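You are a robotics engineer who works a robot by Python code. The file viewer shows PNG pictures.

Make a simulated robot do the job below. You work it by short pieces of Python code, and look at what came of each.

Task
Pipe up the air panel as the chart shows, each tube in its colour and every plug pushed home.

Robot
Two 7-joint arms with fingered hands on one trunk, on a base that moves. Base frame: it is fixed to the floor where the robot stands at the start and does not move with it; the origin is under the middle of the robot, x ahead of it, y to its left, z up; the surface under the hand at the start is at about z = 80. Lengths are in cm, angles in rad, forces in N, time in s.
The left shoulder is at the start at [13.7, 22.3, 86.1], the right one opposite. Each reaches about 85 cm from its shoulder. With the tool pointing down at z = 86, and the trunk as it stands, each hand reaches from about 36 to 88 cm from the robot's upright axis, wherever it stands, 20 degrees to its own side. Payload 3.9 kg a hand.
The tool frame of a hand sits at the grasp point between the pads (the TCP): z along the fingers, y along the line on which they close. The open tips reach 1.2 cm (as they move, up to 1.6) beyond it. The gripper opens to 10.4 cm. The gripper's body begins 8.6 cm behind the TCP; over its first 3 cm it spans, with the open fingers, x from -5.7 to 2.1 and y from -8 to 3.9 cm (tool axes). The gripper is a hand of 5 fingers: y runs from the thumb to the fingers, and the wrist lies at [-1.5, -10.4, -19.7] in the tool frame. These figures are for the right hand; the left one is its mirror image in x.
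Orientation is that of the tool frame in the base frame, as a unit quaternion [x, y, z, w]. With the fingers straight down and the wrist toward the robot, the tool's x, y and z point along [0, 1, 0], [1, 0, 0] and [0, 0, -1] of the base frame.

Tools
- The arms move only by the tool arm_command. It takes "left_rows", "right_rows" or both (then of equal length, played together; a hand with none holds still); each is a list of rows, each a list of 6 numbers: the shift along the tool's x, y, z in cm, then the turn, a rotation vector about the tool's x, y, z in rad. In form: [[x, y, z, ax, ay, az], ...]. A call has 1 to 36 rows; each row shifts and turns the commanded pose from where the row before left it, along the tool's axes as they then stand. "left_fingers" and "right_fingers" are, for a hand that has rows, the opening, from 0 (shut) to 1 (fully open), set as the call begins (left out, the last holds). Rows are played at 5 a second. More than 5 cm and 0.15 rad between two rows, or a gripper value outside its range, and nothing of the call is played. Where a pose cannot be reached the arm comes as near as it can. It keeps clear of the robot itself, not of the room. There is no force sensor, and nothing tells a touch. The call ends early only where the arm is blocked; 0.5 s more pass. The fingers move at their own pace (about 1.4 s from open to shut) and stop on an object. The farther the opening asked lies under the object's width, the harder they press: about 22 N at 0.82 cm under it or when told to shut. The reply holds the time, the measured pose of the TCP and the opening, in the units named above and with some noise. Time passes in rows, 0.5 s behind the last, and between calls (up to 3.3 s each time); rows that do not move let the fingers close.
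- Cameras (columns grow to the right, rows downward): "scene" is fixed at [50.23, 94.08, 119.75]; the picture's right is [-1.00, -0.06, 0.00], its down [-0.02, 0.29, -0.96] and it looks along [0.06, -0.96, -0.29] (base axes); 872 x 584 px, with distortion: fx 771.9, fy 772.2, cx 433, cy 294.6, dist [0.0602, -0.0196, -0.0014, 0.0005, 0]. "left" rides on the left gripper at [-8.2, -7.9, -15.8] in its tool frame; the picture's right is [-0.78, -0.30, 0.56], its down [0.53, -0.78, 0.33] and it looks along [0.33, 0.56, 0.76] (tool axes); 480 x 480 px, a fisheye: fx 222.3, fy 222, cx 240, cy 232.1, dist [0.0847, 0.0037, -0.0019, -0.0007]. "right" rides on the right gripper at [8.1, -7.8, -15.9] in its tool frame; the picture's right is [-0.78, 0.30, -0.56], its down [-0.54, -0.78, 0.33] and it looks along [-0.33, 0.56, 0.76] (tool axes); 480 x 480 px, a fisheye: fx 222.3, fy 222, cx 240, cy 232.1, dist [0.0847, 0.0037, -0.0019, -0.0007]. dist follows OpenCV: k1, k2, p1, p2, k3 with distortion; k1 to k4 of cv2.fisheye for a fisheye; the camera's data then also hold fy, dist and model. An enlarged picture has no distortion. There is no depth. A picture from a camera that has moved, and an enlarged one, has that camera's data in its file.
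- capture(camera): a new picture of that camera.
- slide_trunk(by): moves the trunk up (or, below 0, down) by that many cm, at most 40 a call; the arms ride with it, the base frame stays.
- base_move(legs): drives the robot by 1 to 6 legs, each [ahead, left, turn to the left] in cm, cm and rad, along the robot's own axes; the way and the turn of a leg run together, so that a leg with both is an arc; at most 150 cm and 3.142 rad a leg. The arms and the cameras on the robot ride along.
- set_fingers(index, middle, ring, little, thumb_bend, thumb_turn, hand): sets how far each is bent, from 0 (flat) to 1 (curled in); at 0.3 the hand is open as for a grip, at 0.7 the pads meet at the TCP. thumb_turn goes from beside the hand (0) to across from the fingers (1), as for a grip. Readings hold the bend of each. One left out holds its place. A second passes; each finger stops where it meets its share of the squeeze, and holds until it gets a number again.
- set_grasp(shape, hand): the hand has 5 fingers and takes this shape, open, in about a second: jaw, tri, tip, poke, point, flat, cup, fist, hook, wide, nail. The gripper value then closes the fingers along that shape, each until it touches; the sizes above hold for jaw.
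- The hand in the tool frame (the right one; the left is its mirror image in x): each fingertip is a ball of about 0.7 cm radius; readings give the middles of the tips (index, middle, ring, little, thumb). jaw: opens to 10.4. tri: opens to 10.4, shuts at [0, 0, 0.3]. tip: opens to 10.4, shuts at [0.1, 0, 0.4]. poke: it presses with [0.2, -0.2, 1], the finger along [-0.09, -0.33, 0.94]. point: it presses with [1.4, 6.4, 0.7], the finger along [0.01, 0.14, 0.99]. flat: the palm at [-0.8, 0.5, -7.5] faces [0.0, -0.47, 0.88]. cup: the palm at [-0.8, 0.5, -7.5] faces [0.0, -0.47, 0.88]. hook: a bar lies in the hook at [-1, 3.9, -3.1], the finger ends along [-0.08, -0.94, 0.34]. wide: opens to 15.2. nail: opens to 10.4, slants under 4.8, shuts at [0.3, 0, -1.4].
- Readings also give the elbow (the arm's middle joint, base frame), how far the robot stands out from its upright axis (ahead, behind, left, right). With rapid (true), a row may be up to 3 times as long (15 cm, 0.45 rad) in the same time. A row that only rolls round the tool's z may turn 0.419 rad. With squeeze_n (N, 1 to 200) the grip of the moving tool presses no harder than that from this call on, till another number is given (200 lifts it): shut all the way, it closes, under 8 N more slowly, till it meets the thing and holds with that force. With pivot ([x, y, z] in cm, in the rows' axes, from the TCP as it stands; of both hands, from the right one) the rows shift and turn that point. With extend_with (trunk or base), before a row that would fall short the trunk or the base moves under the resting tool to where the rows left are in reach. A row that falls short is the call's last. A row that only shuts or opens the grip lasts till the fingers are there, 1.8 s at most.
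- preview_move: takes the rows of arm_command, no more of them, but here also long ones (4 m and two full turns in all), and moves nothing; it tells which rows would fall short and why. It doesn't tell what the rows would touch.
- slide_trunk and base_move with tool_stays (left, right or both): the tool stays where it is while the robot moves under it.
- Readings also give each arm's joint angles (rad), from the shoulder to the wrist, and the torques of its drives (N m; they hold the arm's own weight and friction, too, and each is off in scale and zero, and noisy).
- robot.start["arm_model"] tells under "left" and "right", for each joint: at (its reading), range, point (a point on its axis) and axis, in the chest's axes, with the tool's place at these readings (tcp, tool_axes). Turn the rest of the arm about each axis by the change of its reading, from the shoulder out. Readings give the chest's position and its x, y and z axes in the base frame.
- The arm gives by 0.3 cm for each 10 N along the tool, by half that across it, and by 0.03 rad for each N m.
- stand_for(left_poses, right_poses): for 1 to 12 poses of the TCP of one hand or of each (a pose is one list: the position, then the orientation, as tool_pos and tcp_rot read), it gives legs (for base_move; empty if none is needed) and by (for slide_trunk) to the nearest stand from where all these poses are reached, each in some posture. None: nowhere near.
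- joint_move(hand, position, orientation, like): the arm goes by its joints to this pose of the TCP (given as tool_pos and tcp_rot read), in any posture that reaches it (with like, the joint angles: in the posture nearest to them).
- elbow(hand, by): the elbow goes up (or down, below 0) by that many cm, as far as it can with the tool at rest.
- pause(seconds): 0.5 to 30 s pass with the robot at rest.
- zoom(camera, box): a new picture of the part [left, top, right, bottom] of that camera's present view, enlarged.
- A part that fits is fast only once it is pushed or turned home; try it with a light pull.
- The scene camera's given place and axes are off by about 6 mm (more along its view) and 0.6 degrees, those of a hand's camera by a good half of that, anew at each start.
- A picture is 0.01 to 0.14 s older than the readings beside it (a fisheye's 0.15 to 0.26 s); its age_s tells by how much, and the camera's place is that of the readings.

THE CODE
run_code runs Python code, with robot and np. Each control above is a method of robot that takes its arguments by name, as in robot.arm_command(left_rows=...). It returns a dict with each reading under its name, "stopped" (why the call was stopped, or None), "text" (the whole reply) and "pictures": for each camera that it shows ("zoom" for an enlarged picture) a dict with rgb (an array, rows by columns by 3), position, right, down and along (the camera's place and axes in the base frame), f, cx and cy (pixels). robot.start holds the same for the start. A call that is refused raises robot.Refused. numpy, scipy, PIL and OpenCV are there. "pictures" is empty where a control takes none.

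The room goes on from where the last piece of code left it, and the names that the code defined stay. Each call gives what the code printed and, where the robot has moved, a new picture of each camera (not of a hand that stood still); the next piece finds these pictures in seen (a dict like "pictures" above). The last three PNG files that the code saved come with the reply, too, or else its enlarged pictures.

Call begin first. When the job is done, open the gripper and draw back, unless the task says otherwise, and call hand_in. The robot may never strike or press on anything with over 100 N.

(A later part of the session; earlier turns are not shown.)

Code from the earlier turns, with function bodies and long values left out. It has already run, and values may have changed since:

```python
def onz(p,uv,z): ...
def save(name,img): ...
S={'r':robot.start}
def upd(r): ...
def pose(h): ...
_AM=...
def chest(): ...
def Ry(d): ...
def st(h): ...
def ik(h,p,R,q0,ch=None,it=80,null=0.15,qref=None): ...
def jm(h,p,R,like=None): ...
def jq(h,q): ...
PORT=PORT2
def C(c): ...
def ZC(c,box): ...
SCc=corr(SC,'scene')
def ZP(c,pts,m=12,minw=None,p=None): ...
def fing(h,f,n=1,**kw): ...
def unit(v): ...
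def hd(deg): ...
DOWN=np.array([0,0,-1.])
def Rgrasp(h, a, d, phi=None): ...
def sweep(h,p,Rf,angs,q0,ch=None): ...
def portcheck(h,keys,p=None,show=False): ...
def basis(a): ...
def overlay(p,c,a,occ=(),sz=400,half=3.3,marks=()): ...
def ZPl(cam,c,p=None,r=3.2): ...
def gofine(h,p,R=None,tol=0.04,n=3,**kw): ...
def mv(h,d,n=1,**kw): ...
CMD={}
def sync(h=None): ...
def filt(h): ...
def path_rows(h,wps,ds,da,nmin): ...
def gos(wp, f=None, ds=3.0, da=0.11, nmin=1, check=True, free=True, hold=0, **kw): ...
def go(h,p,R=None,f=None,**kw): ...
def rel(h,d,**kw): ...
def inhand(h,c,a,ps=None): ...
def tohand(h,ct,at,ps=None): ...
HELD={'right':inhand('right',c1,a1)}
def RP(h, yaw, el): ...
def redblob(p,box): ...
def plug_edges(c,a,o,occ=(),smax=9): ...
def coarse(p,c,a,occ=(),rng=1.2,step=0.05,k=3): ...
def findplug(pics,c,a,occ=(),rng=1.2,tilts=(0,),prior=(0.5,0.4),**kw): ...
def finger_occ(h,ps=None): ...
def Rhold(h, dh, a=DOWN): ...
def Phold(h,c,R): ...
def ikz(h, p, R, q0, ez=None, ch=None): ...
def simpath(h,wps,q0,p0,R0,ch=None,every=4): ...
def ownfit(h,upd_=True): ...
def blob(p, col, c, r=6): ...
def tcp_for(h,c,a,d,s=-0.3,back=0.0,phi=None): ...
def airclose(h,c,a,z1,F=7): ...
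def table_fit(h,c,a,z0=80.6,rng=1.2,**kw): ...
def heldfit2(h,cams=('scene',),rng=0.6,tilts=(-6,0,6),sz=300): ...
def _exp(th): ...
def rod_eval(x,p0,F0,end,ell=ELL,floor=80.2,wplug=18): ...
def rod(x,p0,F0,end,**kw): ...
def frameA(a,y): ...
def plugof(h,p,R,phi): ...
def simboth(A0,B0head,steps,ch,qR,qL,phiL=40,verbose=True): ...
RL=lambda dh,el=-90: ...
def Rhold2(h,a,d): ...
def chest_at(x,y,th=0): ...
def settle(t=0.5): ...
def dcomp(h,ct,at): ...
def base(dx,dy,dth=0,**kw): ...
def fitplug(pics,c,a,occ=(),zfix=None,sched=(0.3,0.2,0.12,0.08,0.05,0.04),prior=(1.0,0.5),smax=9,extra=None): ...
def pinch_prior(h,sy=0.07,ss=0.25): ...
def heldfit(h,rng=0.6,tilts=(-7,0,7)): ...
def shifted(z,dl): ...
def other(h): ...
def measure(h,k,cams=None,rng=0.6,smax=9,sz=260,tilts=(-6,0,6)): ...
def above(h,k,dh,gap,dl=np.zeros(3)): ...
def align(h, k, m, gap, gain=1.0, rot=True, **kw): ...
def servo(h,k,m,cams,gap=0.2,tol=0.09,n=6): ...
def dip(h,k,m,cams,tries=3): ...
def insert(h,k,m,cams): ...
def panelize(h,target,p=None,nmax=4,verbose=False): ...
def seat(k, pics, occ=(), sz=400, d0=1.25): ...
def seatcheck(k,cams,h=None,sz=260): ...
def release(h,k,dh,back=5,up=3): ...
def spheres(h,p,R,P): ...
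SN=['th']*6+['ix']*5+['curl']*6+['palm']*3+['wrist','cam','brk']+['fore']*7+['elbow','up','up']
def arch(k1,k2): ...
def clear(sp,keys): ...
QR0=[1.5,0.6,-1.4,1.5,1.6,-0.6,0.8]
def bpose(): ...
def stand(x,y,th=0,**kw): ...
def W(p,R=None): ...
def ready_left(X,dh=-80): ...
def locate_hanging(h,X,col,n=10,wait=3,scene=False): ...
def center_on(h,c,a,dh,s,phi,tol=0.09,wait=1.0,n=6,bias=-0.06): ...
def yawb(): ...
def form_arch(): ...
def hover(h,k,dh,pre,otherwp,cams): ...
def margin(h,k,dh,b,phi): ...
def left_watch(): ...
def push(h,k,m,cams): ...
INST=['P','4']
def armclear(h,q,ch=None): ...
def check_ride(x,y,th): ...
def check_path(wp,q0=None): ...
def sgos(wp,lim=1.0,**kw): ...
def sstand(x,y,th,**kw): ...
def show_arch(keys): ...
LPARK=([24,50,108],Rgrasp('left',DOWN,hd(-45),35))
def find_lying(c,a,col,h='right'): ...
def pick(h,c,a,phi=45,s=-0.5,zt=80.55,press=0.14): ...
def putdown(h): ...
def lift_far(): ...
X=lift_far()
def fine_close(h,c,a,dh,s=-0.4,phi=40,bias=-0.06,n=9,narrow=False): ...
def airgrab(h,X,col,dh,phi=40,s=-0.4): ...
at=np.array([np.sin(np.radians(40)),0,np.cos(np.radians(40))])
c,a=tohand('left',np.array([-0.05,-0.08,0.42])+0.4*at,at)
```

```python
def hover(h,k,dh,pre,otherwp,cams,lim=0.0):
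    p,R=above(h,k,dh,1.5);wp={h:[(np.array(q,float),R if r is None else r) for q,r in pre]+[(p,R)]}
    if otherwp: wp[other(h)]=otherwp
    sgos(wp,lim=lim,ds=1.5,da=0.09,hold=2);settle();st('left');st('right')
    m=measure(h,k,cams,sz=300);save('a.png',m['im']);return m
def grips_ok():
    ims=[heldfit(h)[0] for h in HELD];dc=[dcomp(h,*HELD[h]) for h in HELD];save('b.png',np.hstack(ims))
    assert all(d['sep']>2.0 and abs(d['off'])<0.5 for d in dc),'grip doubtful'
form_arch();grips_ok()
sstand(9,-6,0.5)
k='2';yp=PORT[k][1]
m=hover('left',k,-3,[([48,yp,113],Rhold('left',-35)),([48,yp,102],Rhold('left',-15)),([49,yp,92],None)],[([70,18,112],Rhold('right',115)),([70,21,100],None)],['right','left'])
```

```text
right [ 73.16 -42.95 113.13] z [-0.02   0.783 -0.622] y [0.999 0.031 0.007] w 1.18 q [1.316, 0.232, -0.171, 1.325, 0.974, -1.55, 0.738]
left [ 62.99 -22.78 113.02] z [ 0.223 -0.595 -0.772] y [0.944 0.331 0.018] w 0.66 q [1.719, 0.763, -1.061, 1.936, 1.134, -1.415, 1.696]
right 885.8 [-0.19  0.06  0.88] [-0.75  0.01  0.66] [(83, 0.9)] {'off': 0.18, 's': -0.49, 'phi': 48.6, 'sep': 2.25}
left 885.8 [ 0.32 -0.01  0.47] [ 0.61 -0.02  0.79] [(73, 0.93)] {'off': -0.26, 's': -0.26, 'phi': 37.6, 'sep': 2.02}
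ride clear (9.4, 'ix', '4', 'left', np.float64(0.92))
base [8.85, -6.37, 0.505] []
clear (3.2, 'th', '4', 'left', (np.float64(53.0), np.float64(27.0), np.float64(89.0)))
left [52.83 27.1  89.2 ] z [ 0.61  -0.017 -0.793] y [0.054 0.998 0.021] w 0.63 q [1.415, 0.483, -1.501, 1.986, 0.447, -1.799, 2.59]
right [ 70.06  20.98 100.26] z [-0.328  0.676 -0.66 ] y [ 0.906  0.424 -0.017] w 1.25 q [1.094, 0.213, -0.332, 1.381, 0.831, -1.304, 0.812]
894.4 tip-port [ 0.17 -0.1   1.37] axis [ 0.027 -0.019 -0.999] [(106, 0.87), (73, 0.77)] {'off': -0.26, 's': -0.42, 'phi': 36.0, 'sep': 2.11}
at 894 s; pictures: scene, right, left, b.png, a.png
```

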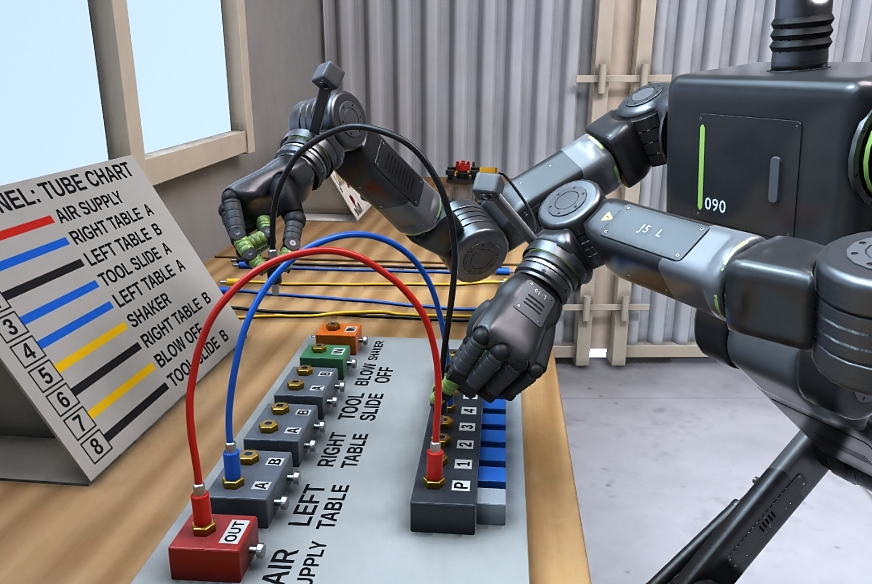

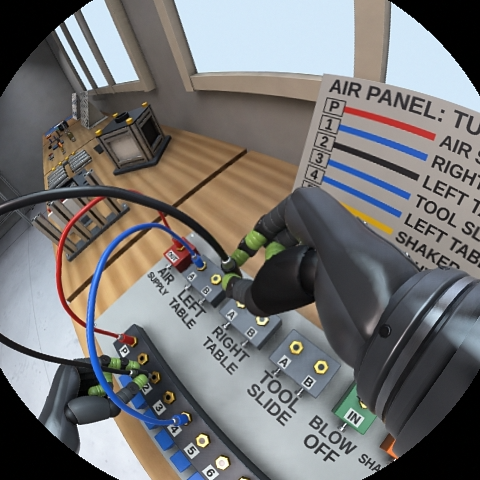

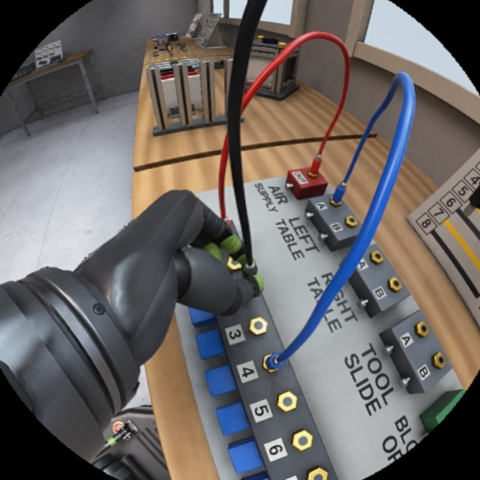

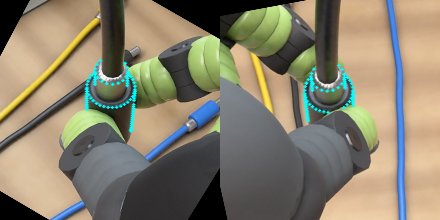

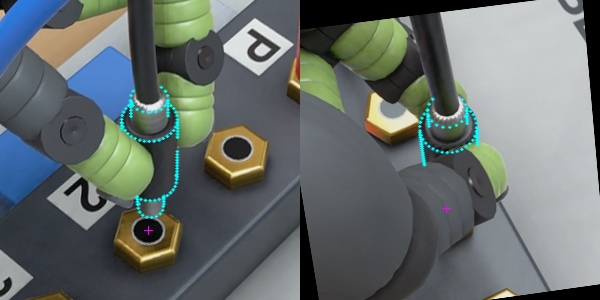

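```python
def elbow_to(h,z):
    by=z-S['r'][h+'_elbow'][2]
    if abs(by)>2: upd(robot.elbow(hand=h,by=float(by)));settle()
    print(h,'elbow',S['r'][h+'_elbow'],S['r'][h+'_joint angles'])
m,ok=insert('left','2',m,['right','left'])
if ok:
    release('left','2',-3,back=7,up=5);elbow_to('right',110);left_watch();grips_ok()
```

```text
reached within [-0.05 -0.02 -0.03]
896.0 tip-port [0.06 0.08 0.41] axis [ 0.007  0.015 -1.   ] [(101, 0.93), (77, 0.82)] {'off': -0.22, 's': -0.38, 'phi': 35.7, 'sep': 2.11}
897.3 tip-port [0.04 0.06 0.24] axis [ 0.008  0.016 -1.   ] [(94, 0.95), (77, 0.81)] {'off': -0.15, 's': -0.39, 'phi': 35.7, 'sep': 2.11}
899.4 tip-port [ 0.02  0.02 -0.44] axis [ 0.023  0.025 -0.999] [(84, 0.93), (78, 0.86)] {'off': -0.22, 's': -0.33, 'phi': 35.1, 'sep': 2.11}
2 depth 1.47 [ 0.008 -0.015 -1.   ] [(84, 0.86)]
   lag [ 0.02 -0.01  0.62]
HOME
right elbow [56.06, -26.08, 110.51] [1.67, 0.628, -1.503, 1.377, 1.513, -0.632, 1.143]
right 911.9 [0.04 0.09 0.98] [-0.81 -0.02  0.58] [(83, 0.9)] {'off': 0.45, 's': -0.33, 'phi': 54.2, 'sep': 2.22}
at 912 s; pictures: scene, right, left, a.png, b.png
```

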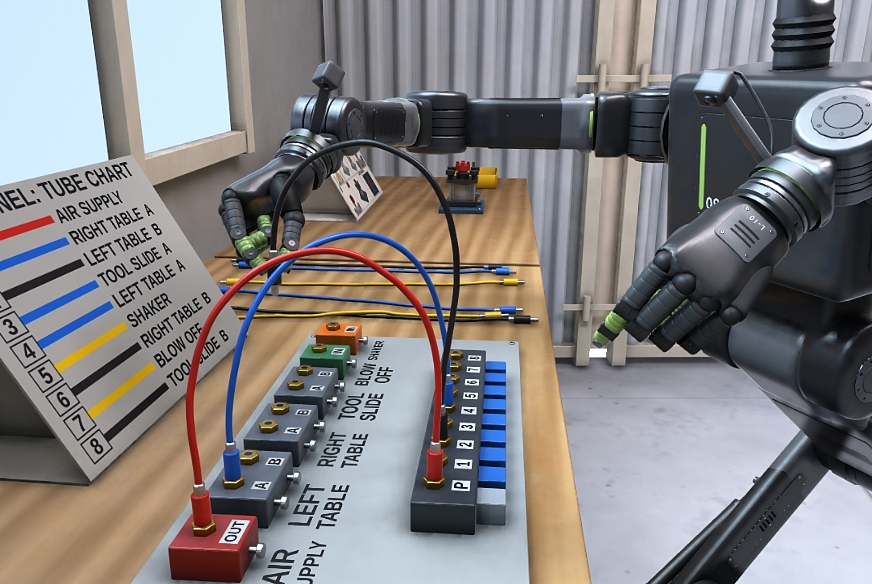

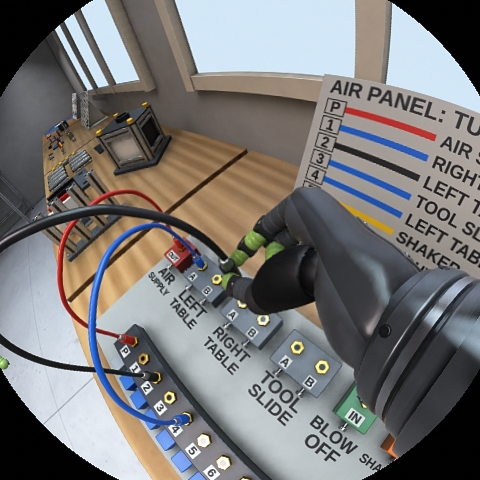

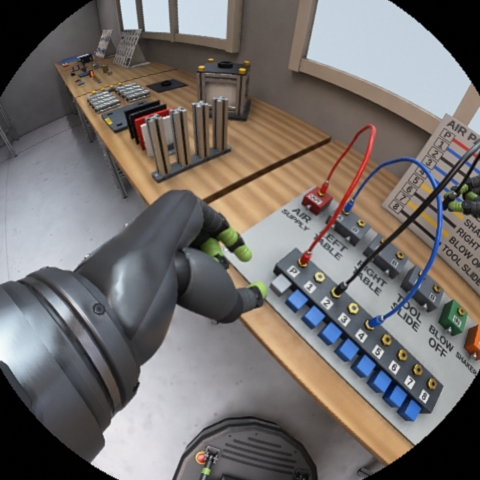

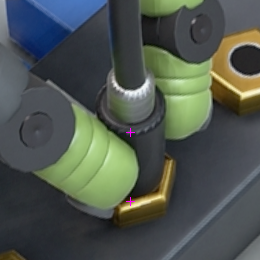

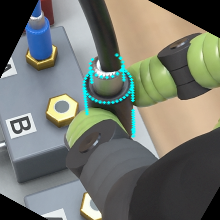

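```python
m=hover('right','LB',112,[([70.8,28,94],None)],None,['left','scene','right'])
```

```text
clear (3.2, 'ix', '4', 'right', (np.float64(71.0), np.float64(31.0), np.float64(89.0)))
left [38.41 35.27 99.03] z [ 0.579 -0.277 -0.767] y [0.435 0.901 0.002] w 2.51 q [1.513, 1.293, -1.281, 2.426, 0.838, -1.244, 2.075]
right [70.86 30.78 89.03] z [-0.29   0.756 -0.586] y [0.927 0.374 0.023] w 0.92 q [1.445, 0.321, -1.52, 1.0, 1.415, -0.337, 1.126]
915.1 tip-port [-0.02  0.24  1.42] axis [-0.034  0.094 -0.995] [(122, 0.96), (139, 0.93), (81, 0.93)] {'off': 0.36, 's': -0.34, 'phi': 48.4, 'sep': 2.23}
at 915 s; pictures: scene, right, a.png
```

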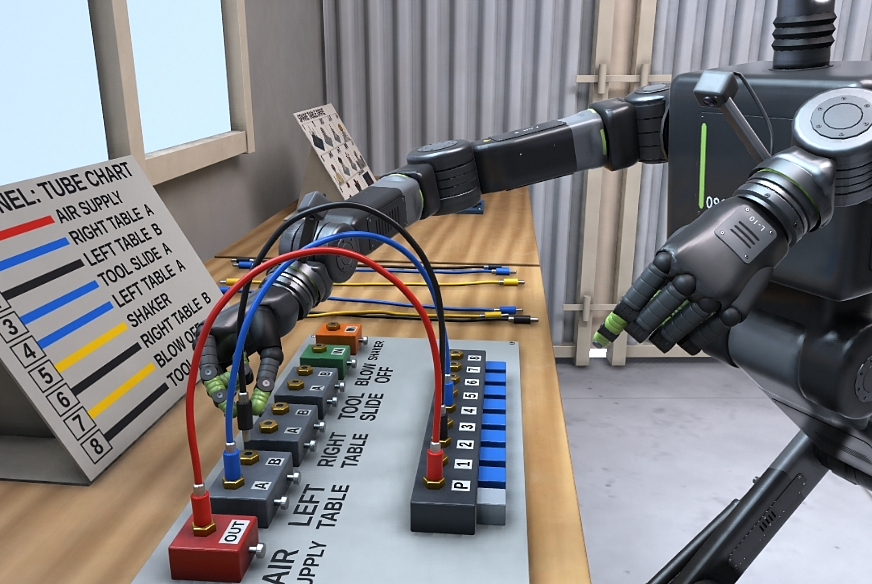

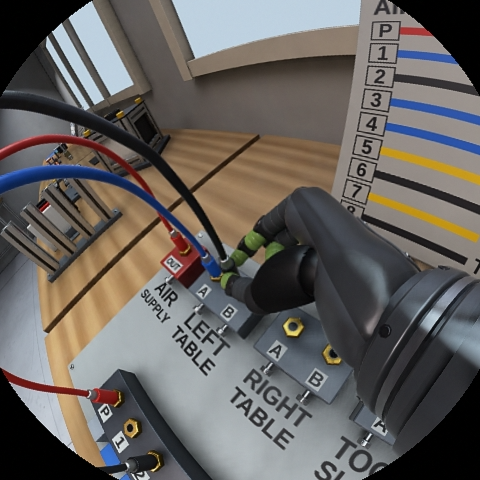

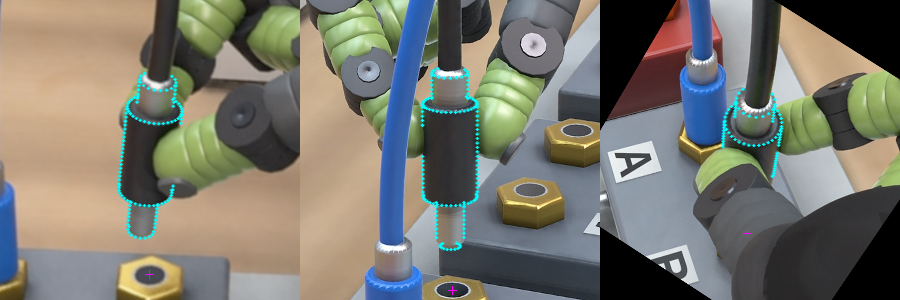

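```python
def finish_right(km,kd,m,dh,cams):
    m,ok=insert('right',kd,m,cams)
    if ok:
        release('right',kd,dh,back=6,up=3);INST.append(km)
        sgos({'right':[(PORT[kd]+[3,-19,11],None)]},lim=-0.5,ds=2,hold=1);settle()
        d1,i1=seatcheck(kd,['left','right']);d2,i2=seatcheck(km,['right','left']);save('a.png',np.hstack([i1,i2]))
    return ok
finish_right('2','LB',m,112,['left','scene','right'])
```

```text
reached within [ 0.11 -0.11 -0.06]
916.6 tip-port [-0.05  0.08  0.4 ] axis [-0.005  0.    -1.   ] [(121, 0.95), (141, 0.9), (82, 0.9)] {'off': 0.54, 's': -0.31, 'phi': 48.5, 'sep': 2.23}
917.8 tip-port [0.02 0.01 0.19] axis [ 0.008  0.002 -1.   ] [(119, 0.96), (138, 0.9), (84, 0.92)] {'off': 0.44, 's': -0.35, 'phi': 48.7, 'sep': 2.23}
views disagree [0.209, 0.548, 0.376]
920.2 tip-port [ 0.02 -0.26 -0.05] axis [-0.062 -0.022 -0.998] [(70, 0.89), (59, 0.66), (19, 0.58)] {'off': 0.14, 's': 0.07, 'phi': 48.5, 'sep': 1.0}
not in
views disagree [0.221, 0.318, 0.502]
924.0 tip-port [ 0.13 -0.01 -0.41] axis [-0.076  0.046 -0.996] [(69, 0.94), (39, 0.9), (11, 0.64)] {'off': -0.03, 's': -0.82, 'phi': 44.6, 'sep': 0.99}
views disagree [0.352, 0.274, 0.209]
925.6 tip-port [0.11 0.18 0.08] axis [-0.062  0.023 -0.998] [(49, 0.78), (51, 0.73), (10, 0.6)] {'off': 0.29, 's': -0.71, 'phi': 46.1, 'sep': 0.99}
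views disagree [0.231, 0.545, 0.439]
926.8 tip-port [-0.04 -0.09  0.04] axis [-0.089  0.039 -0.995] [(51, 0.88), (38, 0.76), (23, 0.78)] {'off': 0.18, 's': -1.05, 'phi': 44.6, 'sep': 0.99}
views disagree [0.181, 0.266, 0.265]
928.1 tip-port [-0.2  -0.06  0.01] axis [-0.083  0.04  -0.996] [(56, 0.91), (36, 0.78), (19, 0.74)] {'off': 0.13, 's': -1.01, 'phi': 44.7, 'sep': 0.99}
views disagree [0.257, 0.526, 0.521]
929.5 tip-port [ 0.01 -0.09 -0.15] axis [-0.045  0.074 -0.996] [(45, 0.91), (39, 0.82), (2, 1.0)] {'off': -0.11, 's': -1.62, 'phi': 43.7, 'sep': 0.99}
Traceback (most recent call last):
  File "code81", line 6, in servo
    rel(h,0.75*e,ds=0.2,hold=2,free=False);settle();m=measure(h,k,cams,rng=0.4,tilts=(0,))
                                                      ~~~~~~~^^^^^^^^^^^^^^^^^^^^^^^^^^^^^
  File "code79", line 25, in measure
    c1,a1,ql=findplug(pics,c+dlh,a,occ,rng=rng,tilts=tilts,prior=(0.5,0.3),smax=smax,extra=lambda c,a:ex0(c-dlh,a))
             ~~~~~~~~^^^^^^^^^^^^^^^^^^^^^^^^^^^^^^^^^^^^^^^^^^^^^^^^^^^^^^^^^^^^^^^^^^^^^^^^^^^^^^^^^^^^^^^^^^^^^^
  File "code39", line 26, in findplug
    obs=[(pics[0],proj(pics[0],c1))]+[(p,proj(p,coarse(p,c1,a1,occ,0.6,k=1)[0][0])) for p in pics[1:]]
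                                                ~~~~~~^^^^^^^^^^^^^^^^^^^^^
  File "code39", line 7, in coarse
    L,T=plug_edges(c,a,p['position'],occ);uv=proj(p,c+L);tt=proj(p,c+L+0.01*T)-uv;an=np.arctan2(tt[:,0],-tt[:,1])
                                                                                                ~~^^^^^
IndexError: too many indices for array: array is 1-dimensional, but 2 were indexed
at 931 s; pictures: scene, right, 1622_zoom.png, 1624_zoom.png, 1625_zoom.png
```

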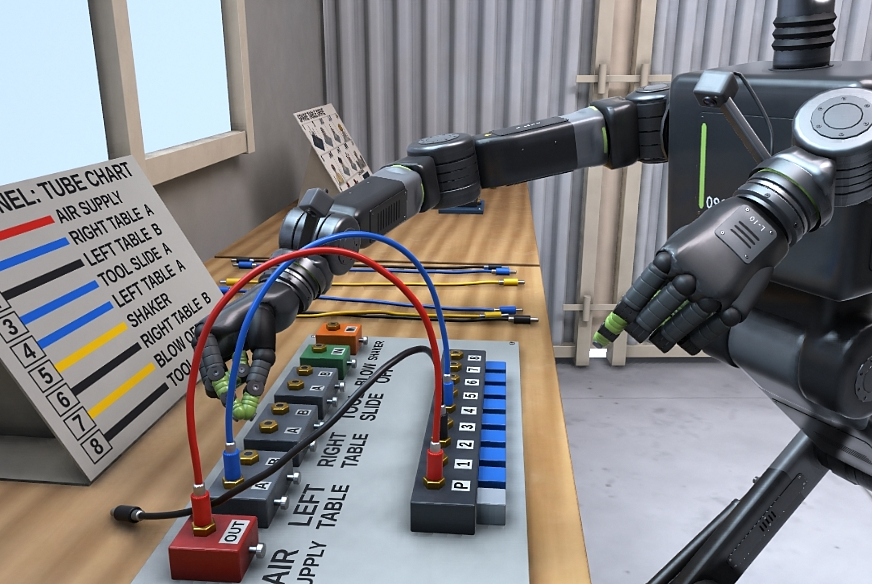

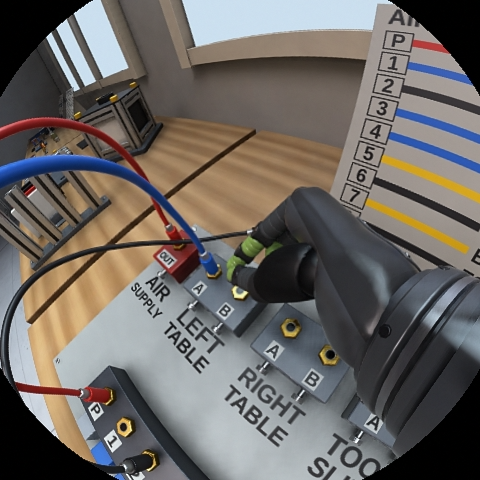

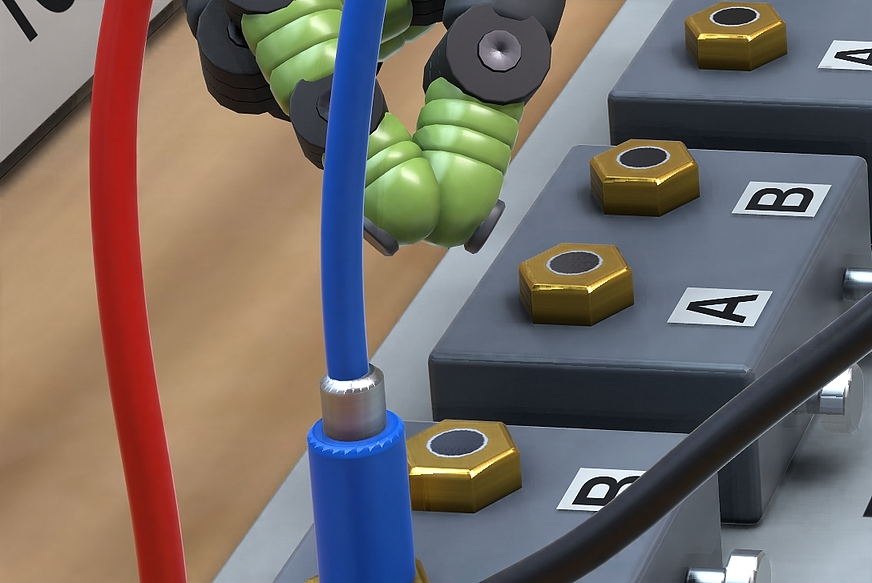

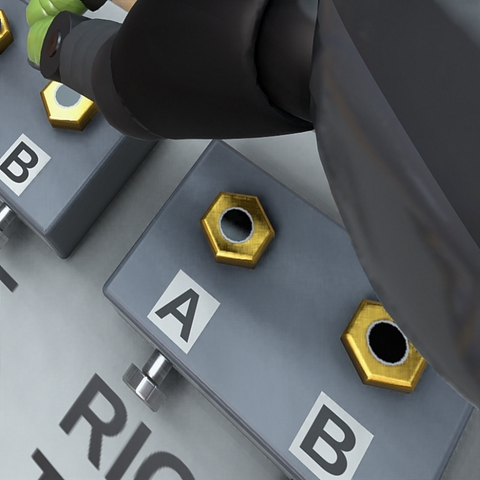

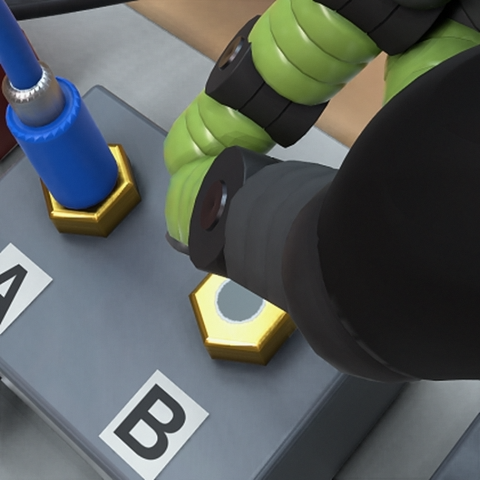

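```python
HELD.clear();fing('right',0.23,1);rel('right',[1.5,-4,4],ds=1.5)
sgos({'right':[([77,20,100],Rgrasp('right',DOWN,hd(100),25))]},lim=0,ds=2,hold=1);settle()
X=onz(SCc,(124,514),80.6);print(X)
zs=ZPl('scene',X);zr=ZPl('right',X)
c,a,ql=findplug([zs,zr],X,hd(-10),tilts=(-20,-10,0,10,20));print(c,a,ql)
d,im=seatcheck('2',['left','right'],sz=300)
save('a.png',np.hstack([overlay(z,c,a,sz=300)['rgb'] for z in(zs,zr)]+[im[:,:300]]))
```

```text
clear (8.8, 'ix', '4', 'right', (np.float64(73.0), np.float64(25.0), np.float64(94.0)))
[80.782 35.913 80.6  ]
views disagree [0.183, 0.183]
[80.295 36.218 80.845] [ 0.937 -0.326 -0.127] [(83, 0.76), (86, 0.85)]
2 depth 1.33 [-0.011  0.007 -1.   ] [(114, 0.94), (115, 0.94)]
at 935 s; pictures: scene, right, a.png
```

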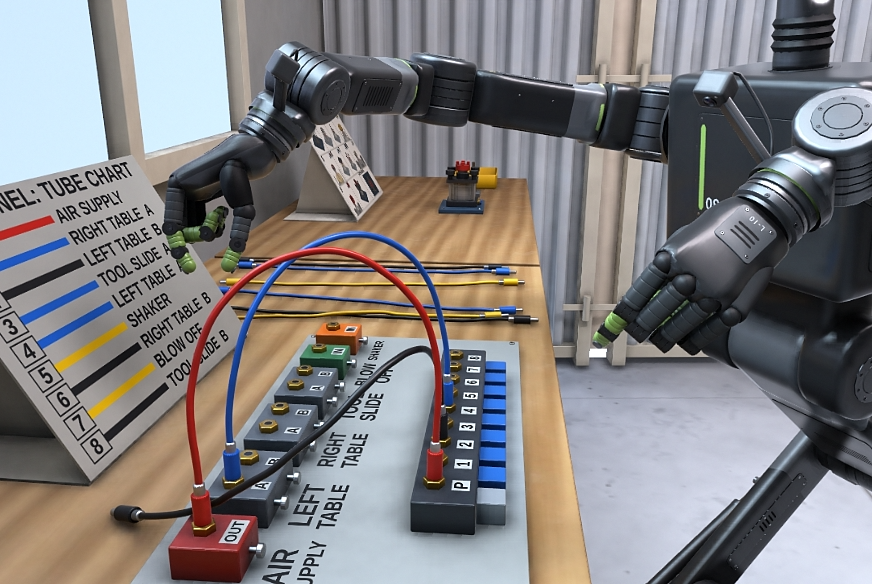

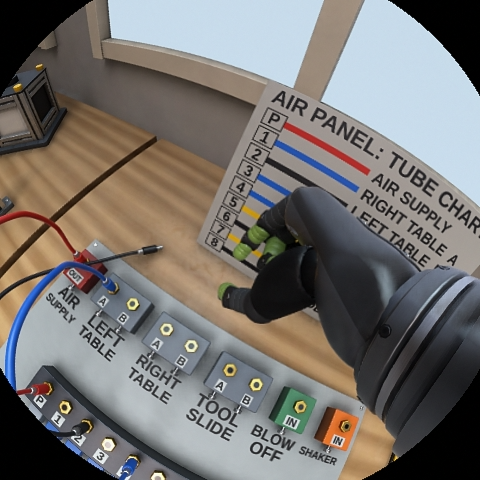

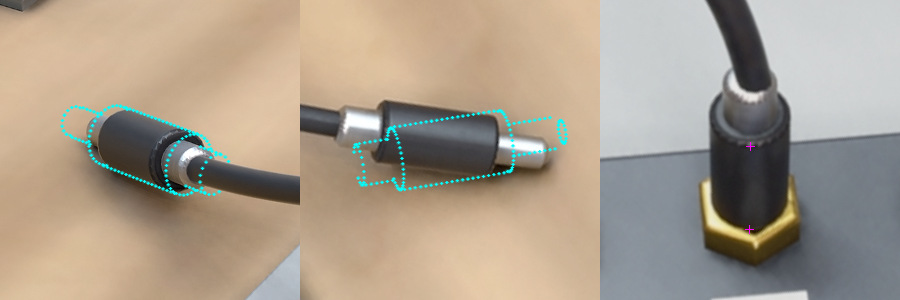

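```python
best=None
for h0 in(-30,-42,-55):
    r_=findplug([zr,zs],[80.5,36,80.9],unit(hd(h0)+[0,0,-0.2]),tilts=(-6,0,6));s=sum(n*f for n,f in r_[2])
    if best is None or s>best[0]: best=(s,)+r_
s,c,a,ql=best;print(c,a,ql,np.degrees(np.arctan2(a[1],a[0])))
save('a.png',np.hstack([overlay(z,c,a,sz=300)['rgb'] for z in(zs,zr)]))
C0=np.array([83.57,-11.27,80.3]);Cu=unit(np.array([86.585,30.11,80.3])-C0);Cv=np.array([98.38,-12.44,106.17])-C0;Cv-=Cu*(Cv@Cu);CH=np.linalg.norm(Cv);Cv/=CH
def chartclear(sp):
    d=sp[:,:3]-C0;q=np.outer(np.clip(d@Cu,0,41.6),Cu)+np.outer(np.clip(d@Cv,0,CH),Cv);D=np.linalg.norm(d-q,axis=1)-sp[:,3];return round(float(D.min()),1),SN[D.argmin()]
for b in[tuple(bpose()),(14,6,0.5),(18,12,0.3)]:
  for phi in(70,80,90,100,110,120):
    p,R=tcp_for('right',c,a,DOWN,s=-0.45,phi=phi);q,err,mg,P=ik('right',p,R,QR0,chest_at(*b),null=0.05);sp=spheres('right',p,R,P)
    print(b,phi,q.round(1),round(err,1),clear(sp,INST),chartclear(sp),round((sp[2:,2]-sp[2:,3]).min(),1))
```

```text
[80.081 36.56  81.069] [ 0.801 -0.527 -0.283] [(142, 0.78), (130, 0.89)] -33.3108958065831
(np.float64(8.85), np.float64(-6.38), np.float64(0.505)) 70 [ 1.5 -0.2 -1.7  0.1  1.7 -0.7 -0.2] 14.1 (-0.3, 'cam', '4') (7.3, 'curl') 80.4
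(np.float64(8.85), np.float64(-6.38), np.float64(0.505)) 80 [ 1.4 -0.2 -1.5  0.1  1.8 -0.8 -0.3] 14.6 (-1.6, 'cam', '4') (6.1, 'curl') 80.4
(np.float64(8.85), np.float64(-6.38), np.float64(0.505)) 90 [ 1.5 -0.2 -1.3  0.1  1.8 -0.7 -0.3] 13.7 (1.8, 'cam', '4') (4.9, 'curl') 80.4
(np.float64(8.85), np.float64(-6.38), np.float64(0.505)) 100 [ 1.3 -0.  -1.2  0.4  1.8 -0.9 -0.2] 19.1 (5.1, 'cam', '4') (3.2, 'palm') 80.4
(np.float64(8.85), np.float64(-6.38), np.float64(0.505)) 110 [ 1.3  0.  -1.1  0.4  1.9 -0.9 -0.3] 19.7 (7.5, 'th', '4') (1.6, 'palm') 80.4
(np.float64(8.85), np.float64(-6.38), np.float64(0.505)) 120 [ 1.3  0.  -1.   0.4  1.9 -1.  -0.3] 20.1 (7.6, 'th', '4') (-0.0, 'palm') 80.4
(14, 6, 0.5) 70 [ 1.5  0.1 -1.5  0.6  1.3 -0.8  0. ] 0.0 (-0.3, 'cam', '4') (7.3, 'curl') 80.4
(14, 6, 0.5) 80 [ 1.5  0.  -1.3  0.4  1.5 -0.9 -0.2] 0.0 (-1.6, 'cam', '4') (6.1, 'curl') 80.4
(14, 6, 0.5) 90 [ 1.5  0.  -1.2  0.3  1.6 -0.9 -0.3] 1.1 (1.8, 'cam', '4') (4.9, 'curl') 80.4
(14, 6, 0.5) 100 [ 1.4  0.1 -1.2  0.4  1.8 -1.  -0.3] 3.5 (5.1, 'cam', '4') (3.2, 'palm') 80.4
(14, 6, 0.5) 110 [ 1.4  0.1 -1.1  0.4  1.9 -1.  -0.4] 5.3 (7.5, 'th', '4') (1.6, 'palm') 80.4
(14, 6, 0.5) 120 [ 1.3  0.2 -1.   0.4  2.  -1.1 -0.4] 6.9 (7.6, 'th', '4') (-0.0, 'palm') 80.4
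(18, 12, 0.3) 70 [ 1.5  0.1 -1.5  0.9  1.2 -0.9  0.2] 0.0 (-0.3, 'cam', '4') (7.3, 'curl') 80.4
(18, 12, 0.3) 80 [ 1.5  0.  -1.4  0.7  1.4 -0.9 -0. ] 0.0 (-1.6, 'cam', '4') (6.1, 'curl') 80.4
(18, 12, 0.3) 90 [ 1.4  0.  -1.3  0.6  1.6 -0.9 -0.2] 0.0 (1.8, 'cam', '4') (4.9, 'curl') 80.4
(18, 12, 0.3) 100 [ 1.4 -0.2 -1.1  0.1  1.7 -1.  -0.5] 0.3 (5.1, 'cam', '4') (3.2, 'palm') 80.4
(18, 12, 0.3) 110 [ 1.3 -0.  -1.1  0.4  1.8 -1.1 -0.4] 2.9 (7.5, 'th', '4') (1.6, 'palm') 80.4
(18, 12, 0.3) 120 [ 1.3  0.  -1.   0.4  2.  -1.1 -0.4] 4.7 (7.6, 'th', '4') (-0.0, 'palm') 80.4
at 935 s; pictures: a.png
```

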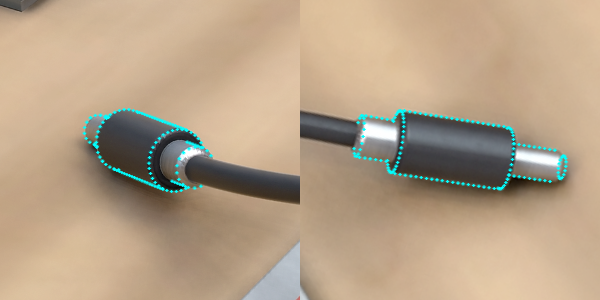

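```python
import inspect
from PIL import Image
for cam in ['scene','right','left']:
    r=robot.capture(camera=cam);Image.fromarray(r['pictures'][cam]['rgb']).save(f'{cam}.png')
print(r['text'])
```

```text
taken
at 935 s; pictures: scene.png, right.png, left.png
```

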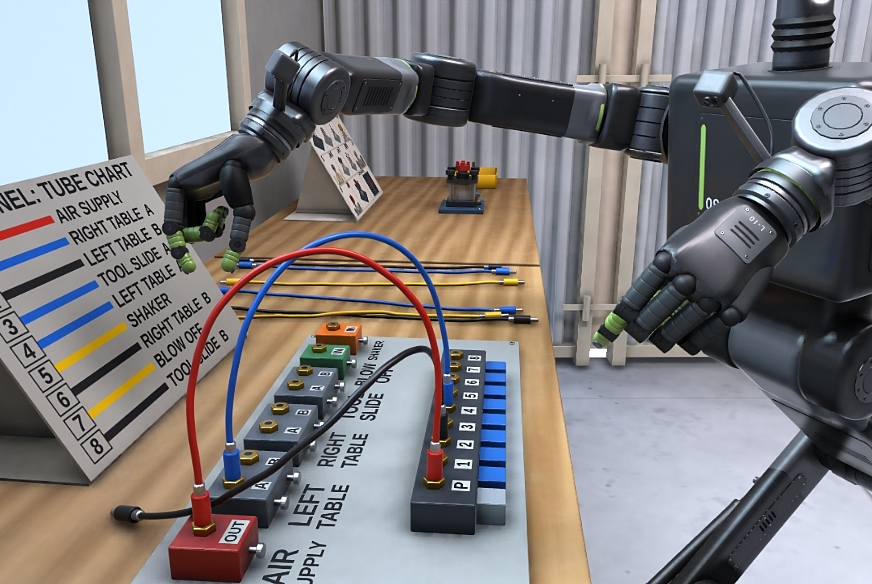

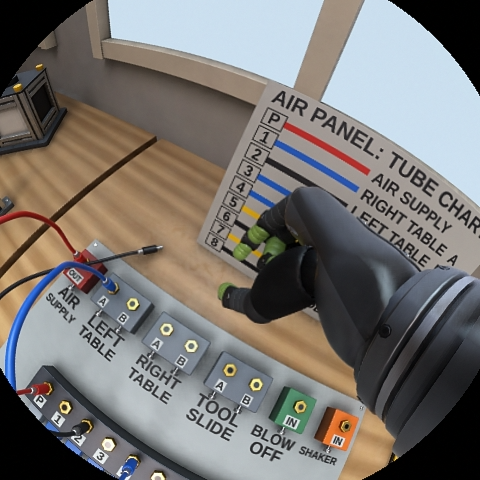

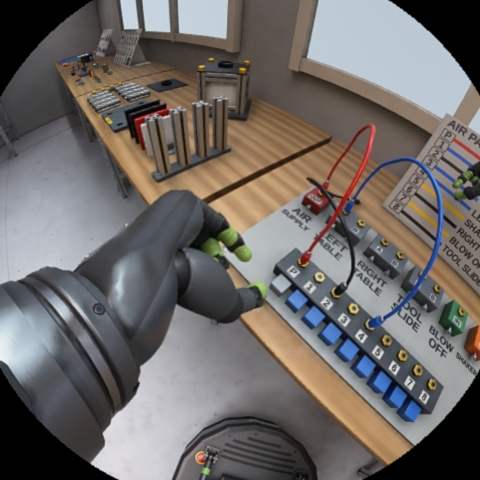

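```python
print(LPARK, bpose(), chest(), {k:v for k,v in S['r'].items() if 'stands' in k or 'out' in k or 'elbow' in k or 'joint angles' in k})
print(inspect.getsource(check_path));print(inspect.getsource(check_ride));print(c,a)
for b in [(20,12,0.3),(21,18,0.3),(21,18,0.5),(22,20,0.2),(22,24,0.0),(22,30,0.0),(20,10,0.6)]:
    out=[]
    for phi in (90,95):
        p,R=tcp_for('right',c,a,DOWN,s=-0.45,phi=phi)
        q,err,mg,P=ik('right',p,R,jq('right'),chest_at(*b),null=0.05,it=60)
        sp=spheres('right',p,R,P)
        out.append((phi,round(err,2),round(mg,2),q.round(2).tolist(),clear(sp,INST),chartclear(sp)))
    print(b);[print('   ',o) for o in out]
```

```text
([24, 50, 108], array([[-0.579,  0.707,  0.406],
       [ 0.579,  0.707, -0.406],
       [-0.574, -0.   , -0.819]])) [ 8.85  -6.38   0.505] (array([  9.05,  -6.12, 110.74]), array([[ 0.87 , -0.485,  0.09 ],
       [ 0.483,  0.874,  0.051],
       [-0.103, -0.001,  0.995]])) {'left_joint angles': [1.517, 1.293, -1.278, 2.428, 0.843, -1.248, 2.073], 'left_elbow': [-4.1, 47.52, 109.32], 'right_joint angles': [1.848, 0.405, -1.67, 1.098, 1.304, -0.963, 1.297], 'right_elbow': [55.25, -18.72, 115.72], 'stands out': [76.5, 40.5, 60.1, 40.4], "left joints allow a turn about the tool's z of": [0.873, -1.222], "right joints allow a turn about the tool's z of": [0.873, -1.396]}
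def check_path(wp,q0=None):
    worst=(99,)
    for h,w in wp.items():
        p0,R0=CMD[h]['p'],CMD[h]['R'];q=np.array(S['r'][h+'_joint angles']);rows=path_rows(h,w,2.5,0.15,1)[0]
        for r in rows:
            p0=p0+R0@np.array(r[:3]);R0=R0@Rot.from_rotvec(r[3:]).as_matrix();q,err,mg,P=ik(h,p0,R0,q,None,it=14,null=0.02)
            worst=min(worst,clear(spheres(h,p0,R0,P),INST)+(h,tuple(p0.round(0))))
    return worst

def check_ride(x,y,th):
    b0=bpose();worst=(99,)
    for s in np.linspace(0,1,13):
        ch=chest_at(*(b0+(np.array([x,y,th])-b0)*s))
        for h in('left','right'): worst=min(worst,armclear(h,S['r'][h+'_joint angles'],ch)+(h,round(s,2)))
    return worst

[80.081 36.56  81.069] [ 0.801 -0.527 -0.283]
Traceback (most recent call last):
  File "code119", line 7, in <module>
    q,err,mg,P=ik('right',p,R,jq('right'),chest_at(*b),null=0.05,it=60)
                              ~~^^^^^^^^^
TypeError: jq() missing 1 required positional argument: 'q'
at 935 s; pictures: none, as the robot has not moved
```

```python
JA=lambda h:np.array(S['r'][h+'_joint angles'])
for b in [(20,12,0.3),(21,18,0.3),(21,18,0.5),(22,20,0.2),(22,24,0.0),(22,30,0.0),(20,10,0.6),(22,14,0.6)]:
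    out=[]
    for phi in (90,95):
        p,R=tcp_for('right',c,a,DOWN,s=-0.45,phi=phi)
        q,err,mg,P=ik('right',p,R,JA('right'),chest_at(*b),null=0.05,it=60)
        sp=spheres('right',p,R,P)
        out.append((phi,round(err,2),round(mg,2),q.round(2).tolist(),clear(sp,INST),chartclear(sp),P[5].round(0)))
    print(b);[print('   ',o) for o in out]
print(_AM['right']['rng'])
```

```text
(20, 12, 0.3)
    (90, np.float64(0.0), np.float64(0.49), [1.43, 0.09, -1.41, 0.76, 1.64, -0.86, -0.07], (1.8, 'cam', '4'), (4.9, 'curl'), array([ 80.,  24., 100.]))
    (95, np.float64(0.0), np.float64(0.47), [1.41, 0.07, -1.34, 0.67, 1.71, -0.9, -0.16], (3.5, 'cam', '4'), (4.1, 'palm'), array([81., 23., 99.]))
(21, 18, 0.3)
    (90, np.float64(0.0), np.float64(0.73), [1.43, 0.32, -1.47, 1.07, 1.62, -0.83, 0.04], (1.8, 'cam', '4'), (4.9, 'curl'), array([ 80.,  24., 100.]))
    (95, np.float64(0.0), np.float64(0.72), [1.39, 0.31, -1.4, 1.01, 1.71, -0.86, -0.04], (3.5, 'cam', '4'), (4.1, 'palm'), array([81., 23., 99.]))
(21, 18, 0.5)
    (90, np.float64(0.0), np.float64(1.03), [1.45, 0.66, -1.53, 1.34, 1.57, -0.75, 0.23], (1.8, 'cam', '4'), (4.9, 'curl'), array([ 80.,  24., 100.]))
    (95, np.float64(0.0), np.float64(1.06), [1.4, 0.66, -1.47, 1.29, 1.68, -0.76, 0.13], (3.5, 'cam', '4'), (4.1, 'palm'), array([81., 23., 99.]))
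(22, 20, 0.2)
    (90, np.float64(0.0), np.float64(0.64), [1.43, 0.24, -1.46, 1.04, 1.64, -0.85, -0.01], (1.8, 'cam', '4'), (4.9, 'curl'), array([ 80.,  24., 100.]))
    (95, np.float64(0.0), np.float64(0.63), [1.39, 0.22, -1.39, 0.97, 1.72, -0.89, -0.09], (3.5, 'cam', '4'), (4.1, 'palm'), array([81., 23., 99.]))
(22, 24, 0.0)
    (90, np.float64(0.0), np.float64(0.41), [1.42, 0.01, -1.41, 0.82, 1.7, -0.93, -0.24], (1.8, 'cam', '4'), (4.9, 'curl'), array([ 80.,  24., 100.]))
    (95, np.float64(0.0), np.float64(0.38), [1.39, -0.03, -1.34, 0.72, 1.77, -0.99, -0.32], (3.5, 'cam', '4'), (4.1, 'palm'), array([81., 23., 99.]))
(22, 30, 0.0)
    (90, np.float64(0.0), np.float64(0.58), [1.41, 0.18, -1.41, 0.99, 1.72, -0.95, -0.25], (1.8, 'cam', '4'), (4.9, 'curl'), array([ 80.,  24., 100.]))
    (95, np.float64(0.0), np.float64(0.55), [1.38, 0.15, -1.34, 0.9, 1.79, -1.01, -0.32], (3.5, 'cam', '4'), (4.1, 'palm'), array([81., 23., 99.]))
(20, 10, 0.6)
    (90, np.float64(0.0), np.float64(0.97), [1.45, 0.57, -1.52, 1.18, 1.55, -0.75, 0.27], (1.8, 'cam', '4'), (4.9, 'curl'), array([ 80.,  24., 100.]))
    (95, np.float64(0.0), np.float64(0.97), [1.41, 0.57, -1.45, 1.13, 1.65, -0.76, 0.17], (3.5, 'cam', '4'), (4.1, 'palm'), array([81., 23., 99.]))
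(22, 14, 0.6)
    (90, np.float64(0.0), np.float64(1.0), [1.46, 0.71, -1.56, 1.4, 1.49, -0.72, 0.38], (1.8, 'cam', '4'), (4.9, 'curl'), array([ 80.,  24., 100.]))
    (95, np.float64(0.0), np.float64(1.06), [1.42, 0.72, -1.51, 1.36, 1.61, -0.71, 0.27], (3.5, 'cam', '4'), (4.1, 'palm'), array([81., 23., 99.]))
[[-1.152  2.967]
 [-0.401  2.566]
 [-2.566  2.566]
 [ 0.035  2.513]
 [-2.862  2.862]
 [-2.007  2.007]
 [-3.002  3.002]]
at 935 s; pictures: none, as the robot has not moved
```

```python
sgos({'left':[(W([43,40,102]),None),W(*LPARK)]},ds=2.5)
stand(18,10,0.6,tool_stays='right');print(bpose());st('right');st('left')
p,R=tcp_for('right',c,a,DOWN,s=-0.45,phi=92)
sgos({'right':[(p+[-1,-8,14],R),(p+[0,-3,7],R)]},f={'right':0.23},ds=2,hold=1);settle();st('right')
z=ZPl('right',c,r=4);zs=ZPl('scene',c,r=4);occ=finger_occ('right')
c1,a1,ql=findplug([z,zs],c,a,occ,rng=1.2,tilts=(-8,0,8));print(c1,a1,ql)
save('a.png',np.hstack([overlay(q,c1,a1,occ,half=4,sz=300)['rgb'] for q in (z,zs)]))
```

```text
clear (14.8, 'ix', 'P', 'left', (np.float64(37.0), np.float64(37.0), np.float64(99.0)))
base [17.73, 10.31, 0.606] []
[17.73  10.31   0.606]
right [ 76.5   20.18 100.26] z [-0.071  0.419 -0.905] y [0.985 0.171 0.002] w 2.46 q [1.977, 1.127, -1.707, 1.983, 1.178, -1.112, 1.546]
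left [  8.91  64.62 107.89] z [ 0.567 -0.101 -0.818] y [0.179 0.984 0.002] w 2.51 q [1.709, 2.417, -1.084, 2.21, 1.883, -1.131, 0.848]
clear (6.4, 'cam', '4', 'right', (np.float64(80.0), np.float64(34.0), np.float64(89.0)))
right [80.   34.   88.43] z [-0.267  0.176 -0.948] y [0.548 0.837 0.002] w 2.46 q [1.621, 0.653, -1.614, 1.189, 1.792, -0.801, 0.157]
[80.182 36.396 80.958] [ 0.799 -0.527 -0.289] [(131, 0.76), (128, 0.88)]
at 948 s; pictures: scene, right, left, a.png
```

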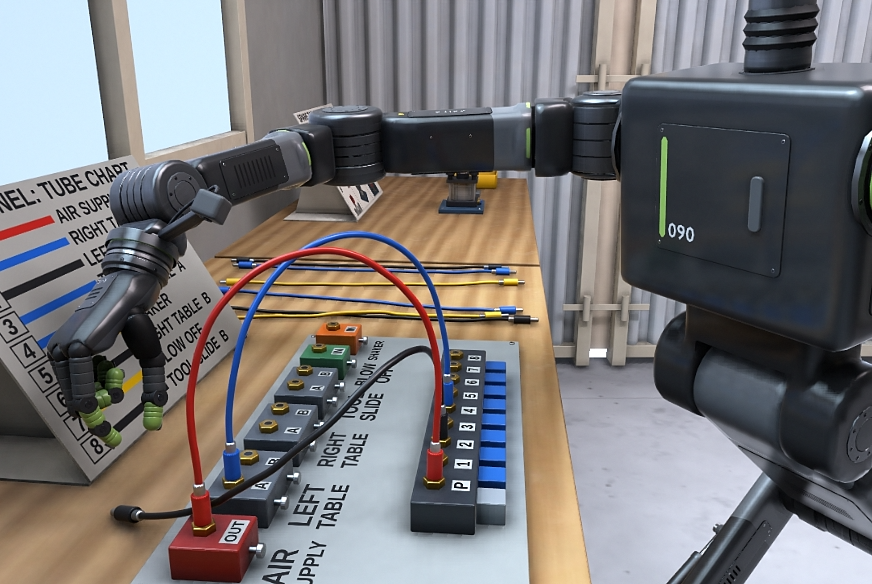

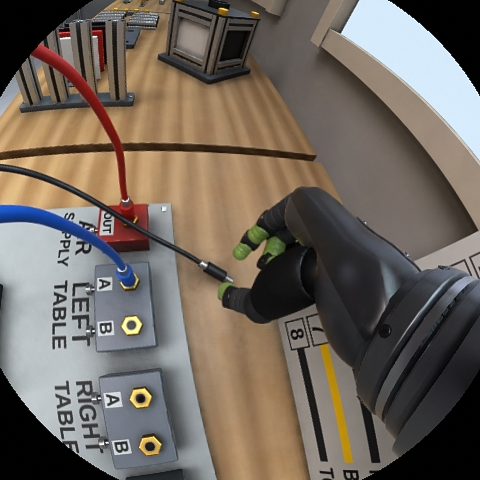

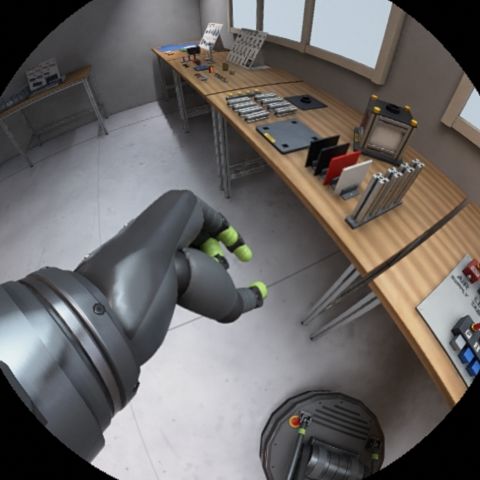

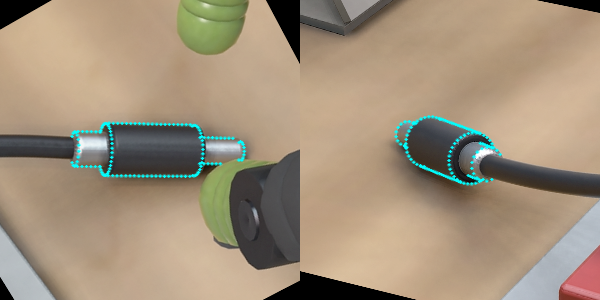

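```python
h='right';c,a=c1,a1;PH=88
p,R=tcp_for(h,c,a,DOWN,s=-0.3,back=2.2,phi=PH);sgos({h:[(p,R)]},ds=1.0,hold=1);settle()
z=ZPl(h,c,r=4);occ=finger_occ(h);c1,a1,ql=findplug([z],c,a,occ,rng=0.8,tilts=(-5,0,5),prior=(0.3,0.1));print('hover',c1,a1,ql);ims=[overlay(z,c1,a1,occ,sz=260)['rgb']]
assert np.linalg.norm(c1-c)<0.8
p,R=tcp_for(h,c1,a1,DOWN,s=-0.3,back=0.0,phi=PH);sgos({h:[(p,R)]},lim=0,ds=0.5,hold=1);settle()
z=ZPl(h,c1);occ=finger_occ(h);c2,a2,ql=findplug([z],c1,a1,occ,rng=0.5,prior=(0.15,0.1));t=inhand(h,c2,a2);print(c2,a2,t[0],ql,dcomp(h,*t));ims.append(overlay(z,c2,a2,occ,sz=260)['rgb'])
zs=ZPl('scene',c2);ims.append(overlay(zs,c2,a2,occ,sz=260)['rgb']);save('a.png',np.hstack(ims))
```

```text
clear (2.1, 'cam', '4', 'right', (np.float64(80.0), np.float64(37.0), np.float64(84.0)))
hover [80.094 36.414 80.969] [ 0.801 -0.549 -0.24 ] [(98, 0.92)]
clear (0.2, 'cam', '4', 'right', (np.float64(80.0), np.float64(37.0), np.float64(81.0)))
[80.099 36.348 80.932] [ 0.786 -0.597 -0.16 ] [-0.233 -0.226  0.531] [(110, 0.81)] {'off': 0.13, 's': -0.28, 'phi': 93.0, 'sep': 3.83}
at 952 s; pictures: scene, right, a.png
```

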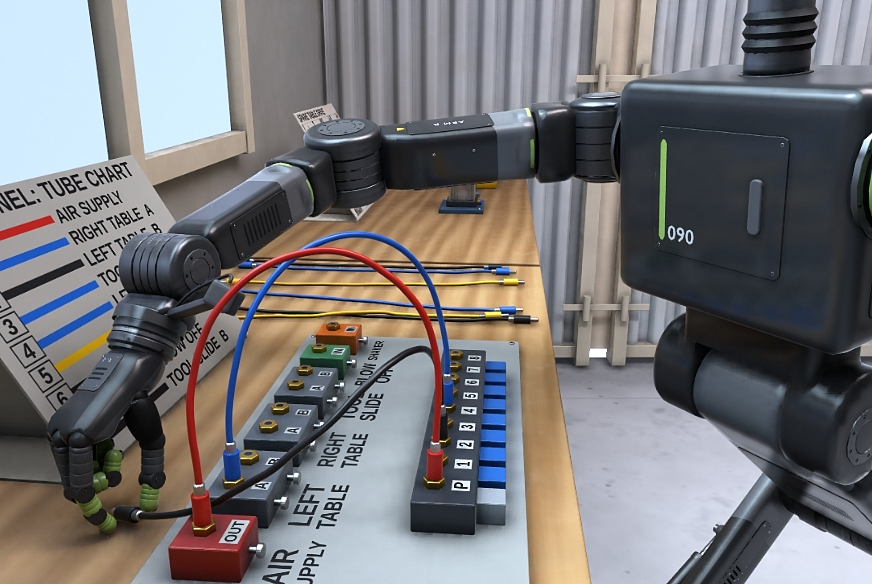

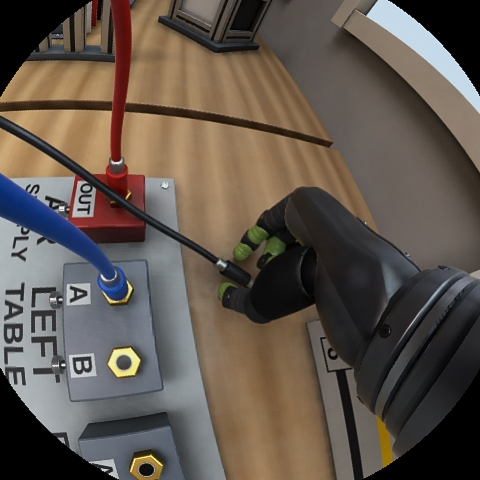

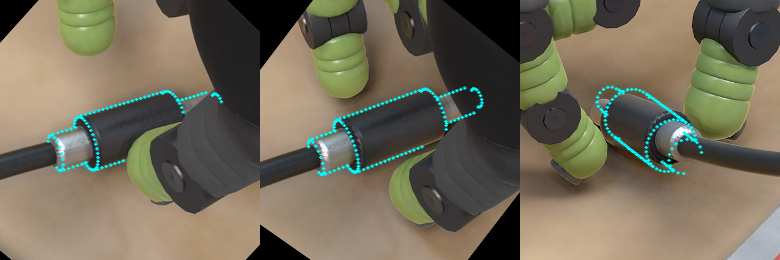

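```python
rel(h,[0,0.0,-0.1],ds=0.3,hold=1,free=False);HELD[h]=inhand(h,c2,unit([0.799,-0.54,-0.27]))
fing(h,0,2,squeeze_n=5);ims=[heldfit(h)[0]]
fing(h,0,2,squeeze_n=200);rel(h,[0.2,-0.8,2.5],ds=0.6,hold=1);settle();ims.append(heldfit(h)[0])
cc,aa=tohand(h,*HELD[h]);zs=ZPl('scene',cc);ims.append(overlay(zs,cc,aa,finger_occ(h),sz=220)['rgb']);save('a.png',np.hstack(ims));print(cc,aa)
```

```text
right 954.4 [-0.4   0.02  0.24] [-0.99  0.04  0.1 ] [(89, 0.92)] {'off': -0.23, 's': -0.43, 'phi': 84.2, 'sep': 2.37}
right 957.1 [-0.35  0.    0.25] [-0.99  0.07  0.08] [(85, 0.92)] {'off': -0.2, 's': -0.39, 'phi': 85.4, 'sep': 2.19}
[80.729 35.527 83.443] [ 0.828 -0.483 -0.287]
at 957 s; pictures: scene, right, a.png
```

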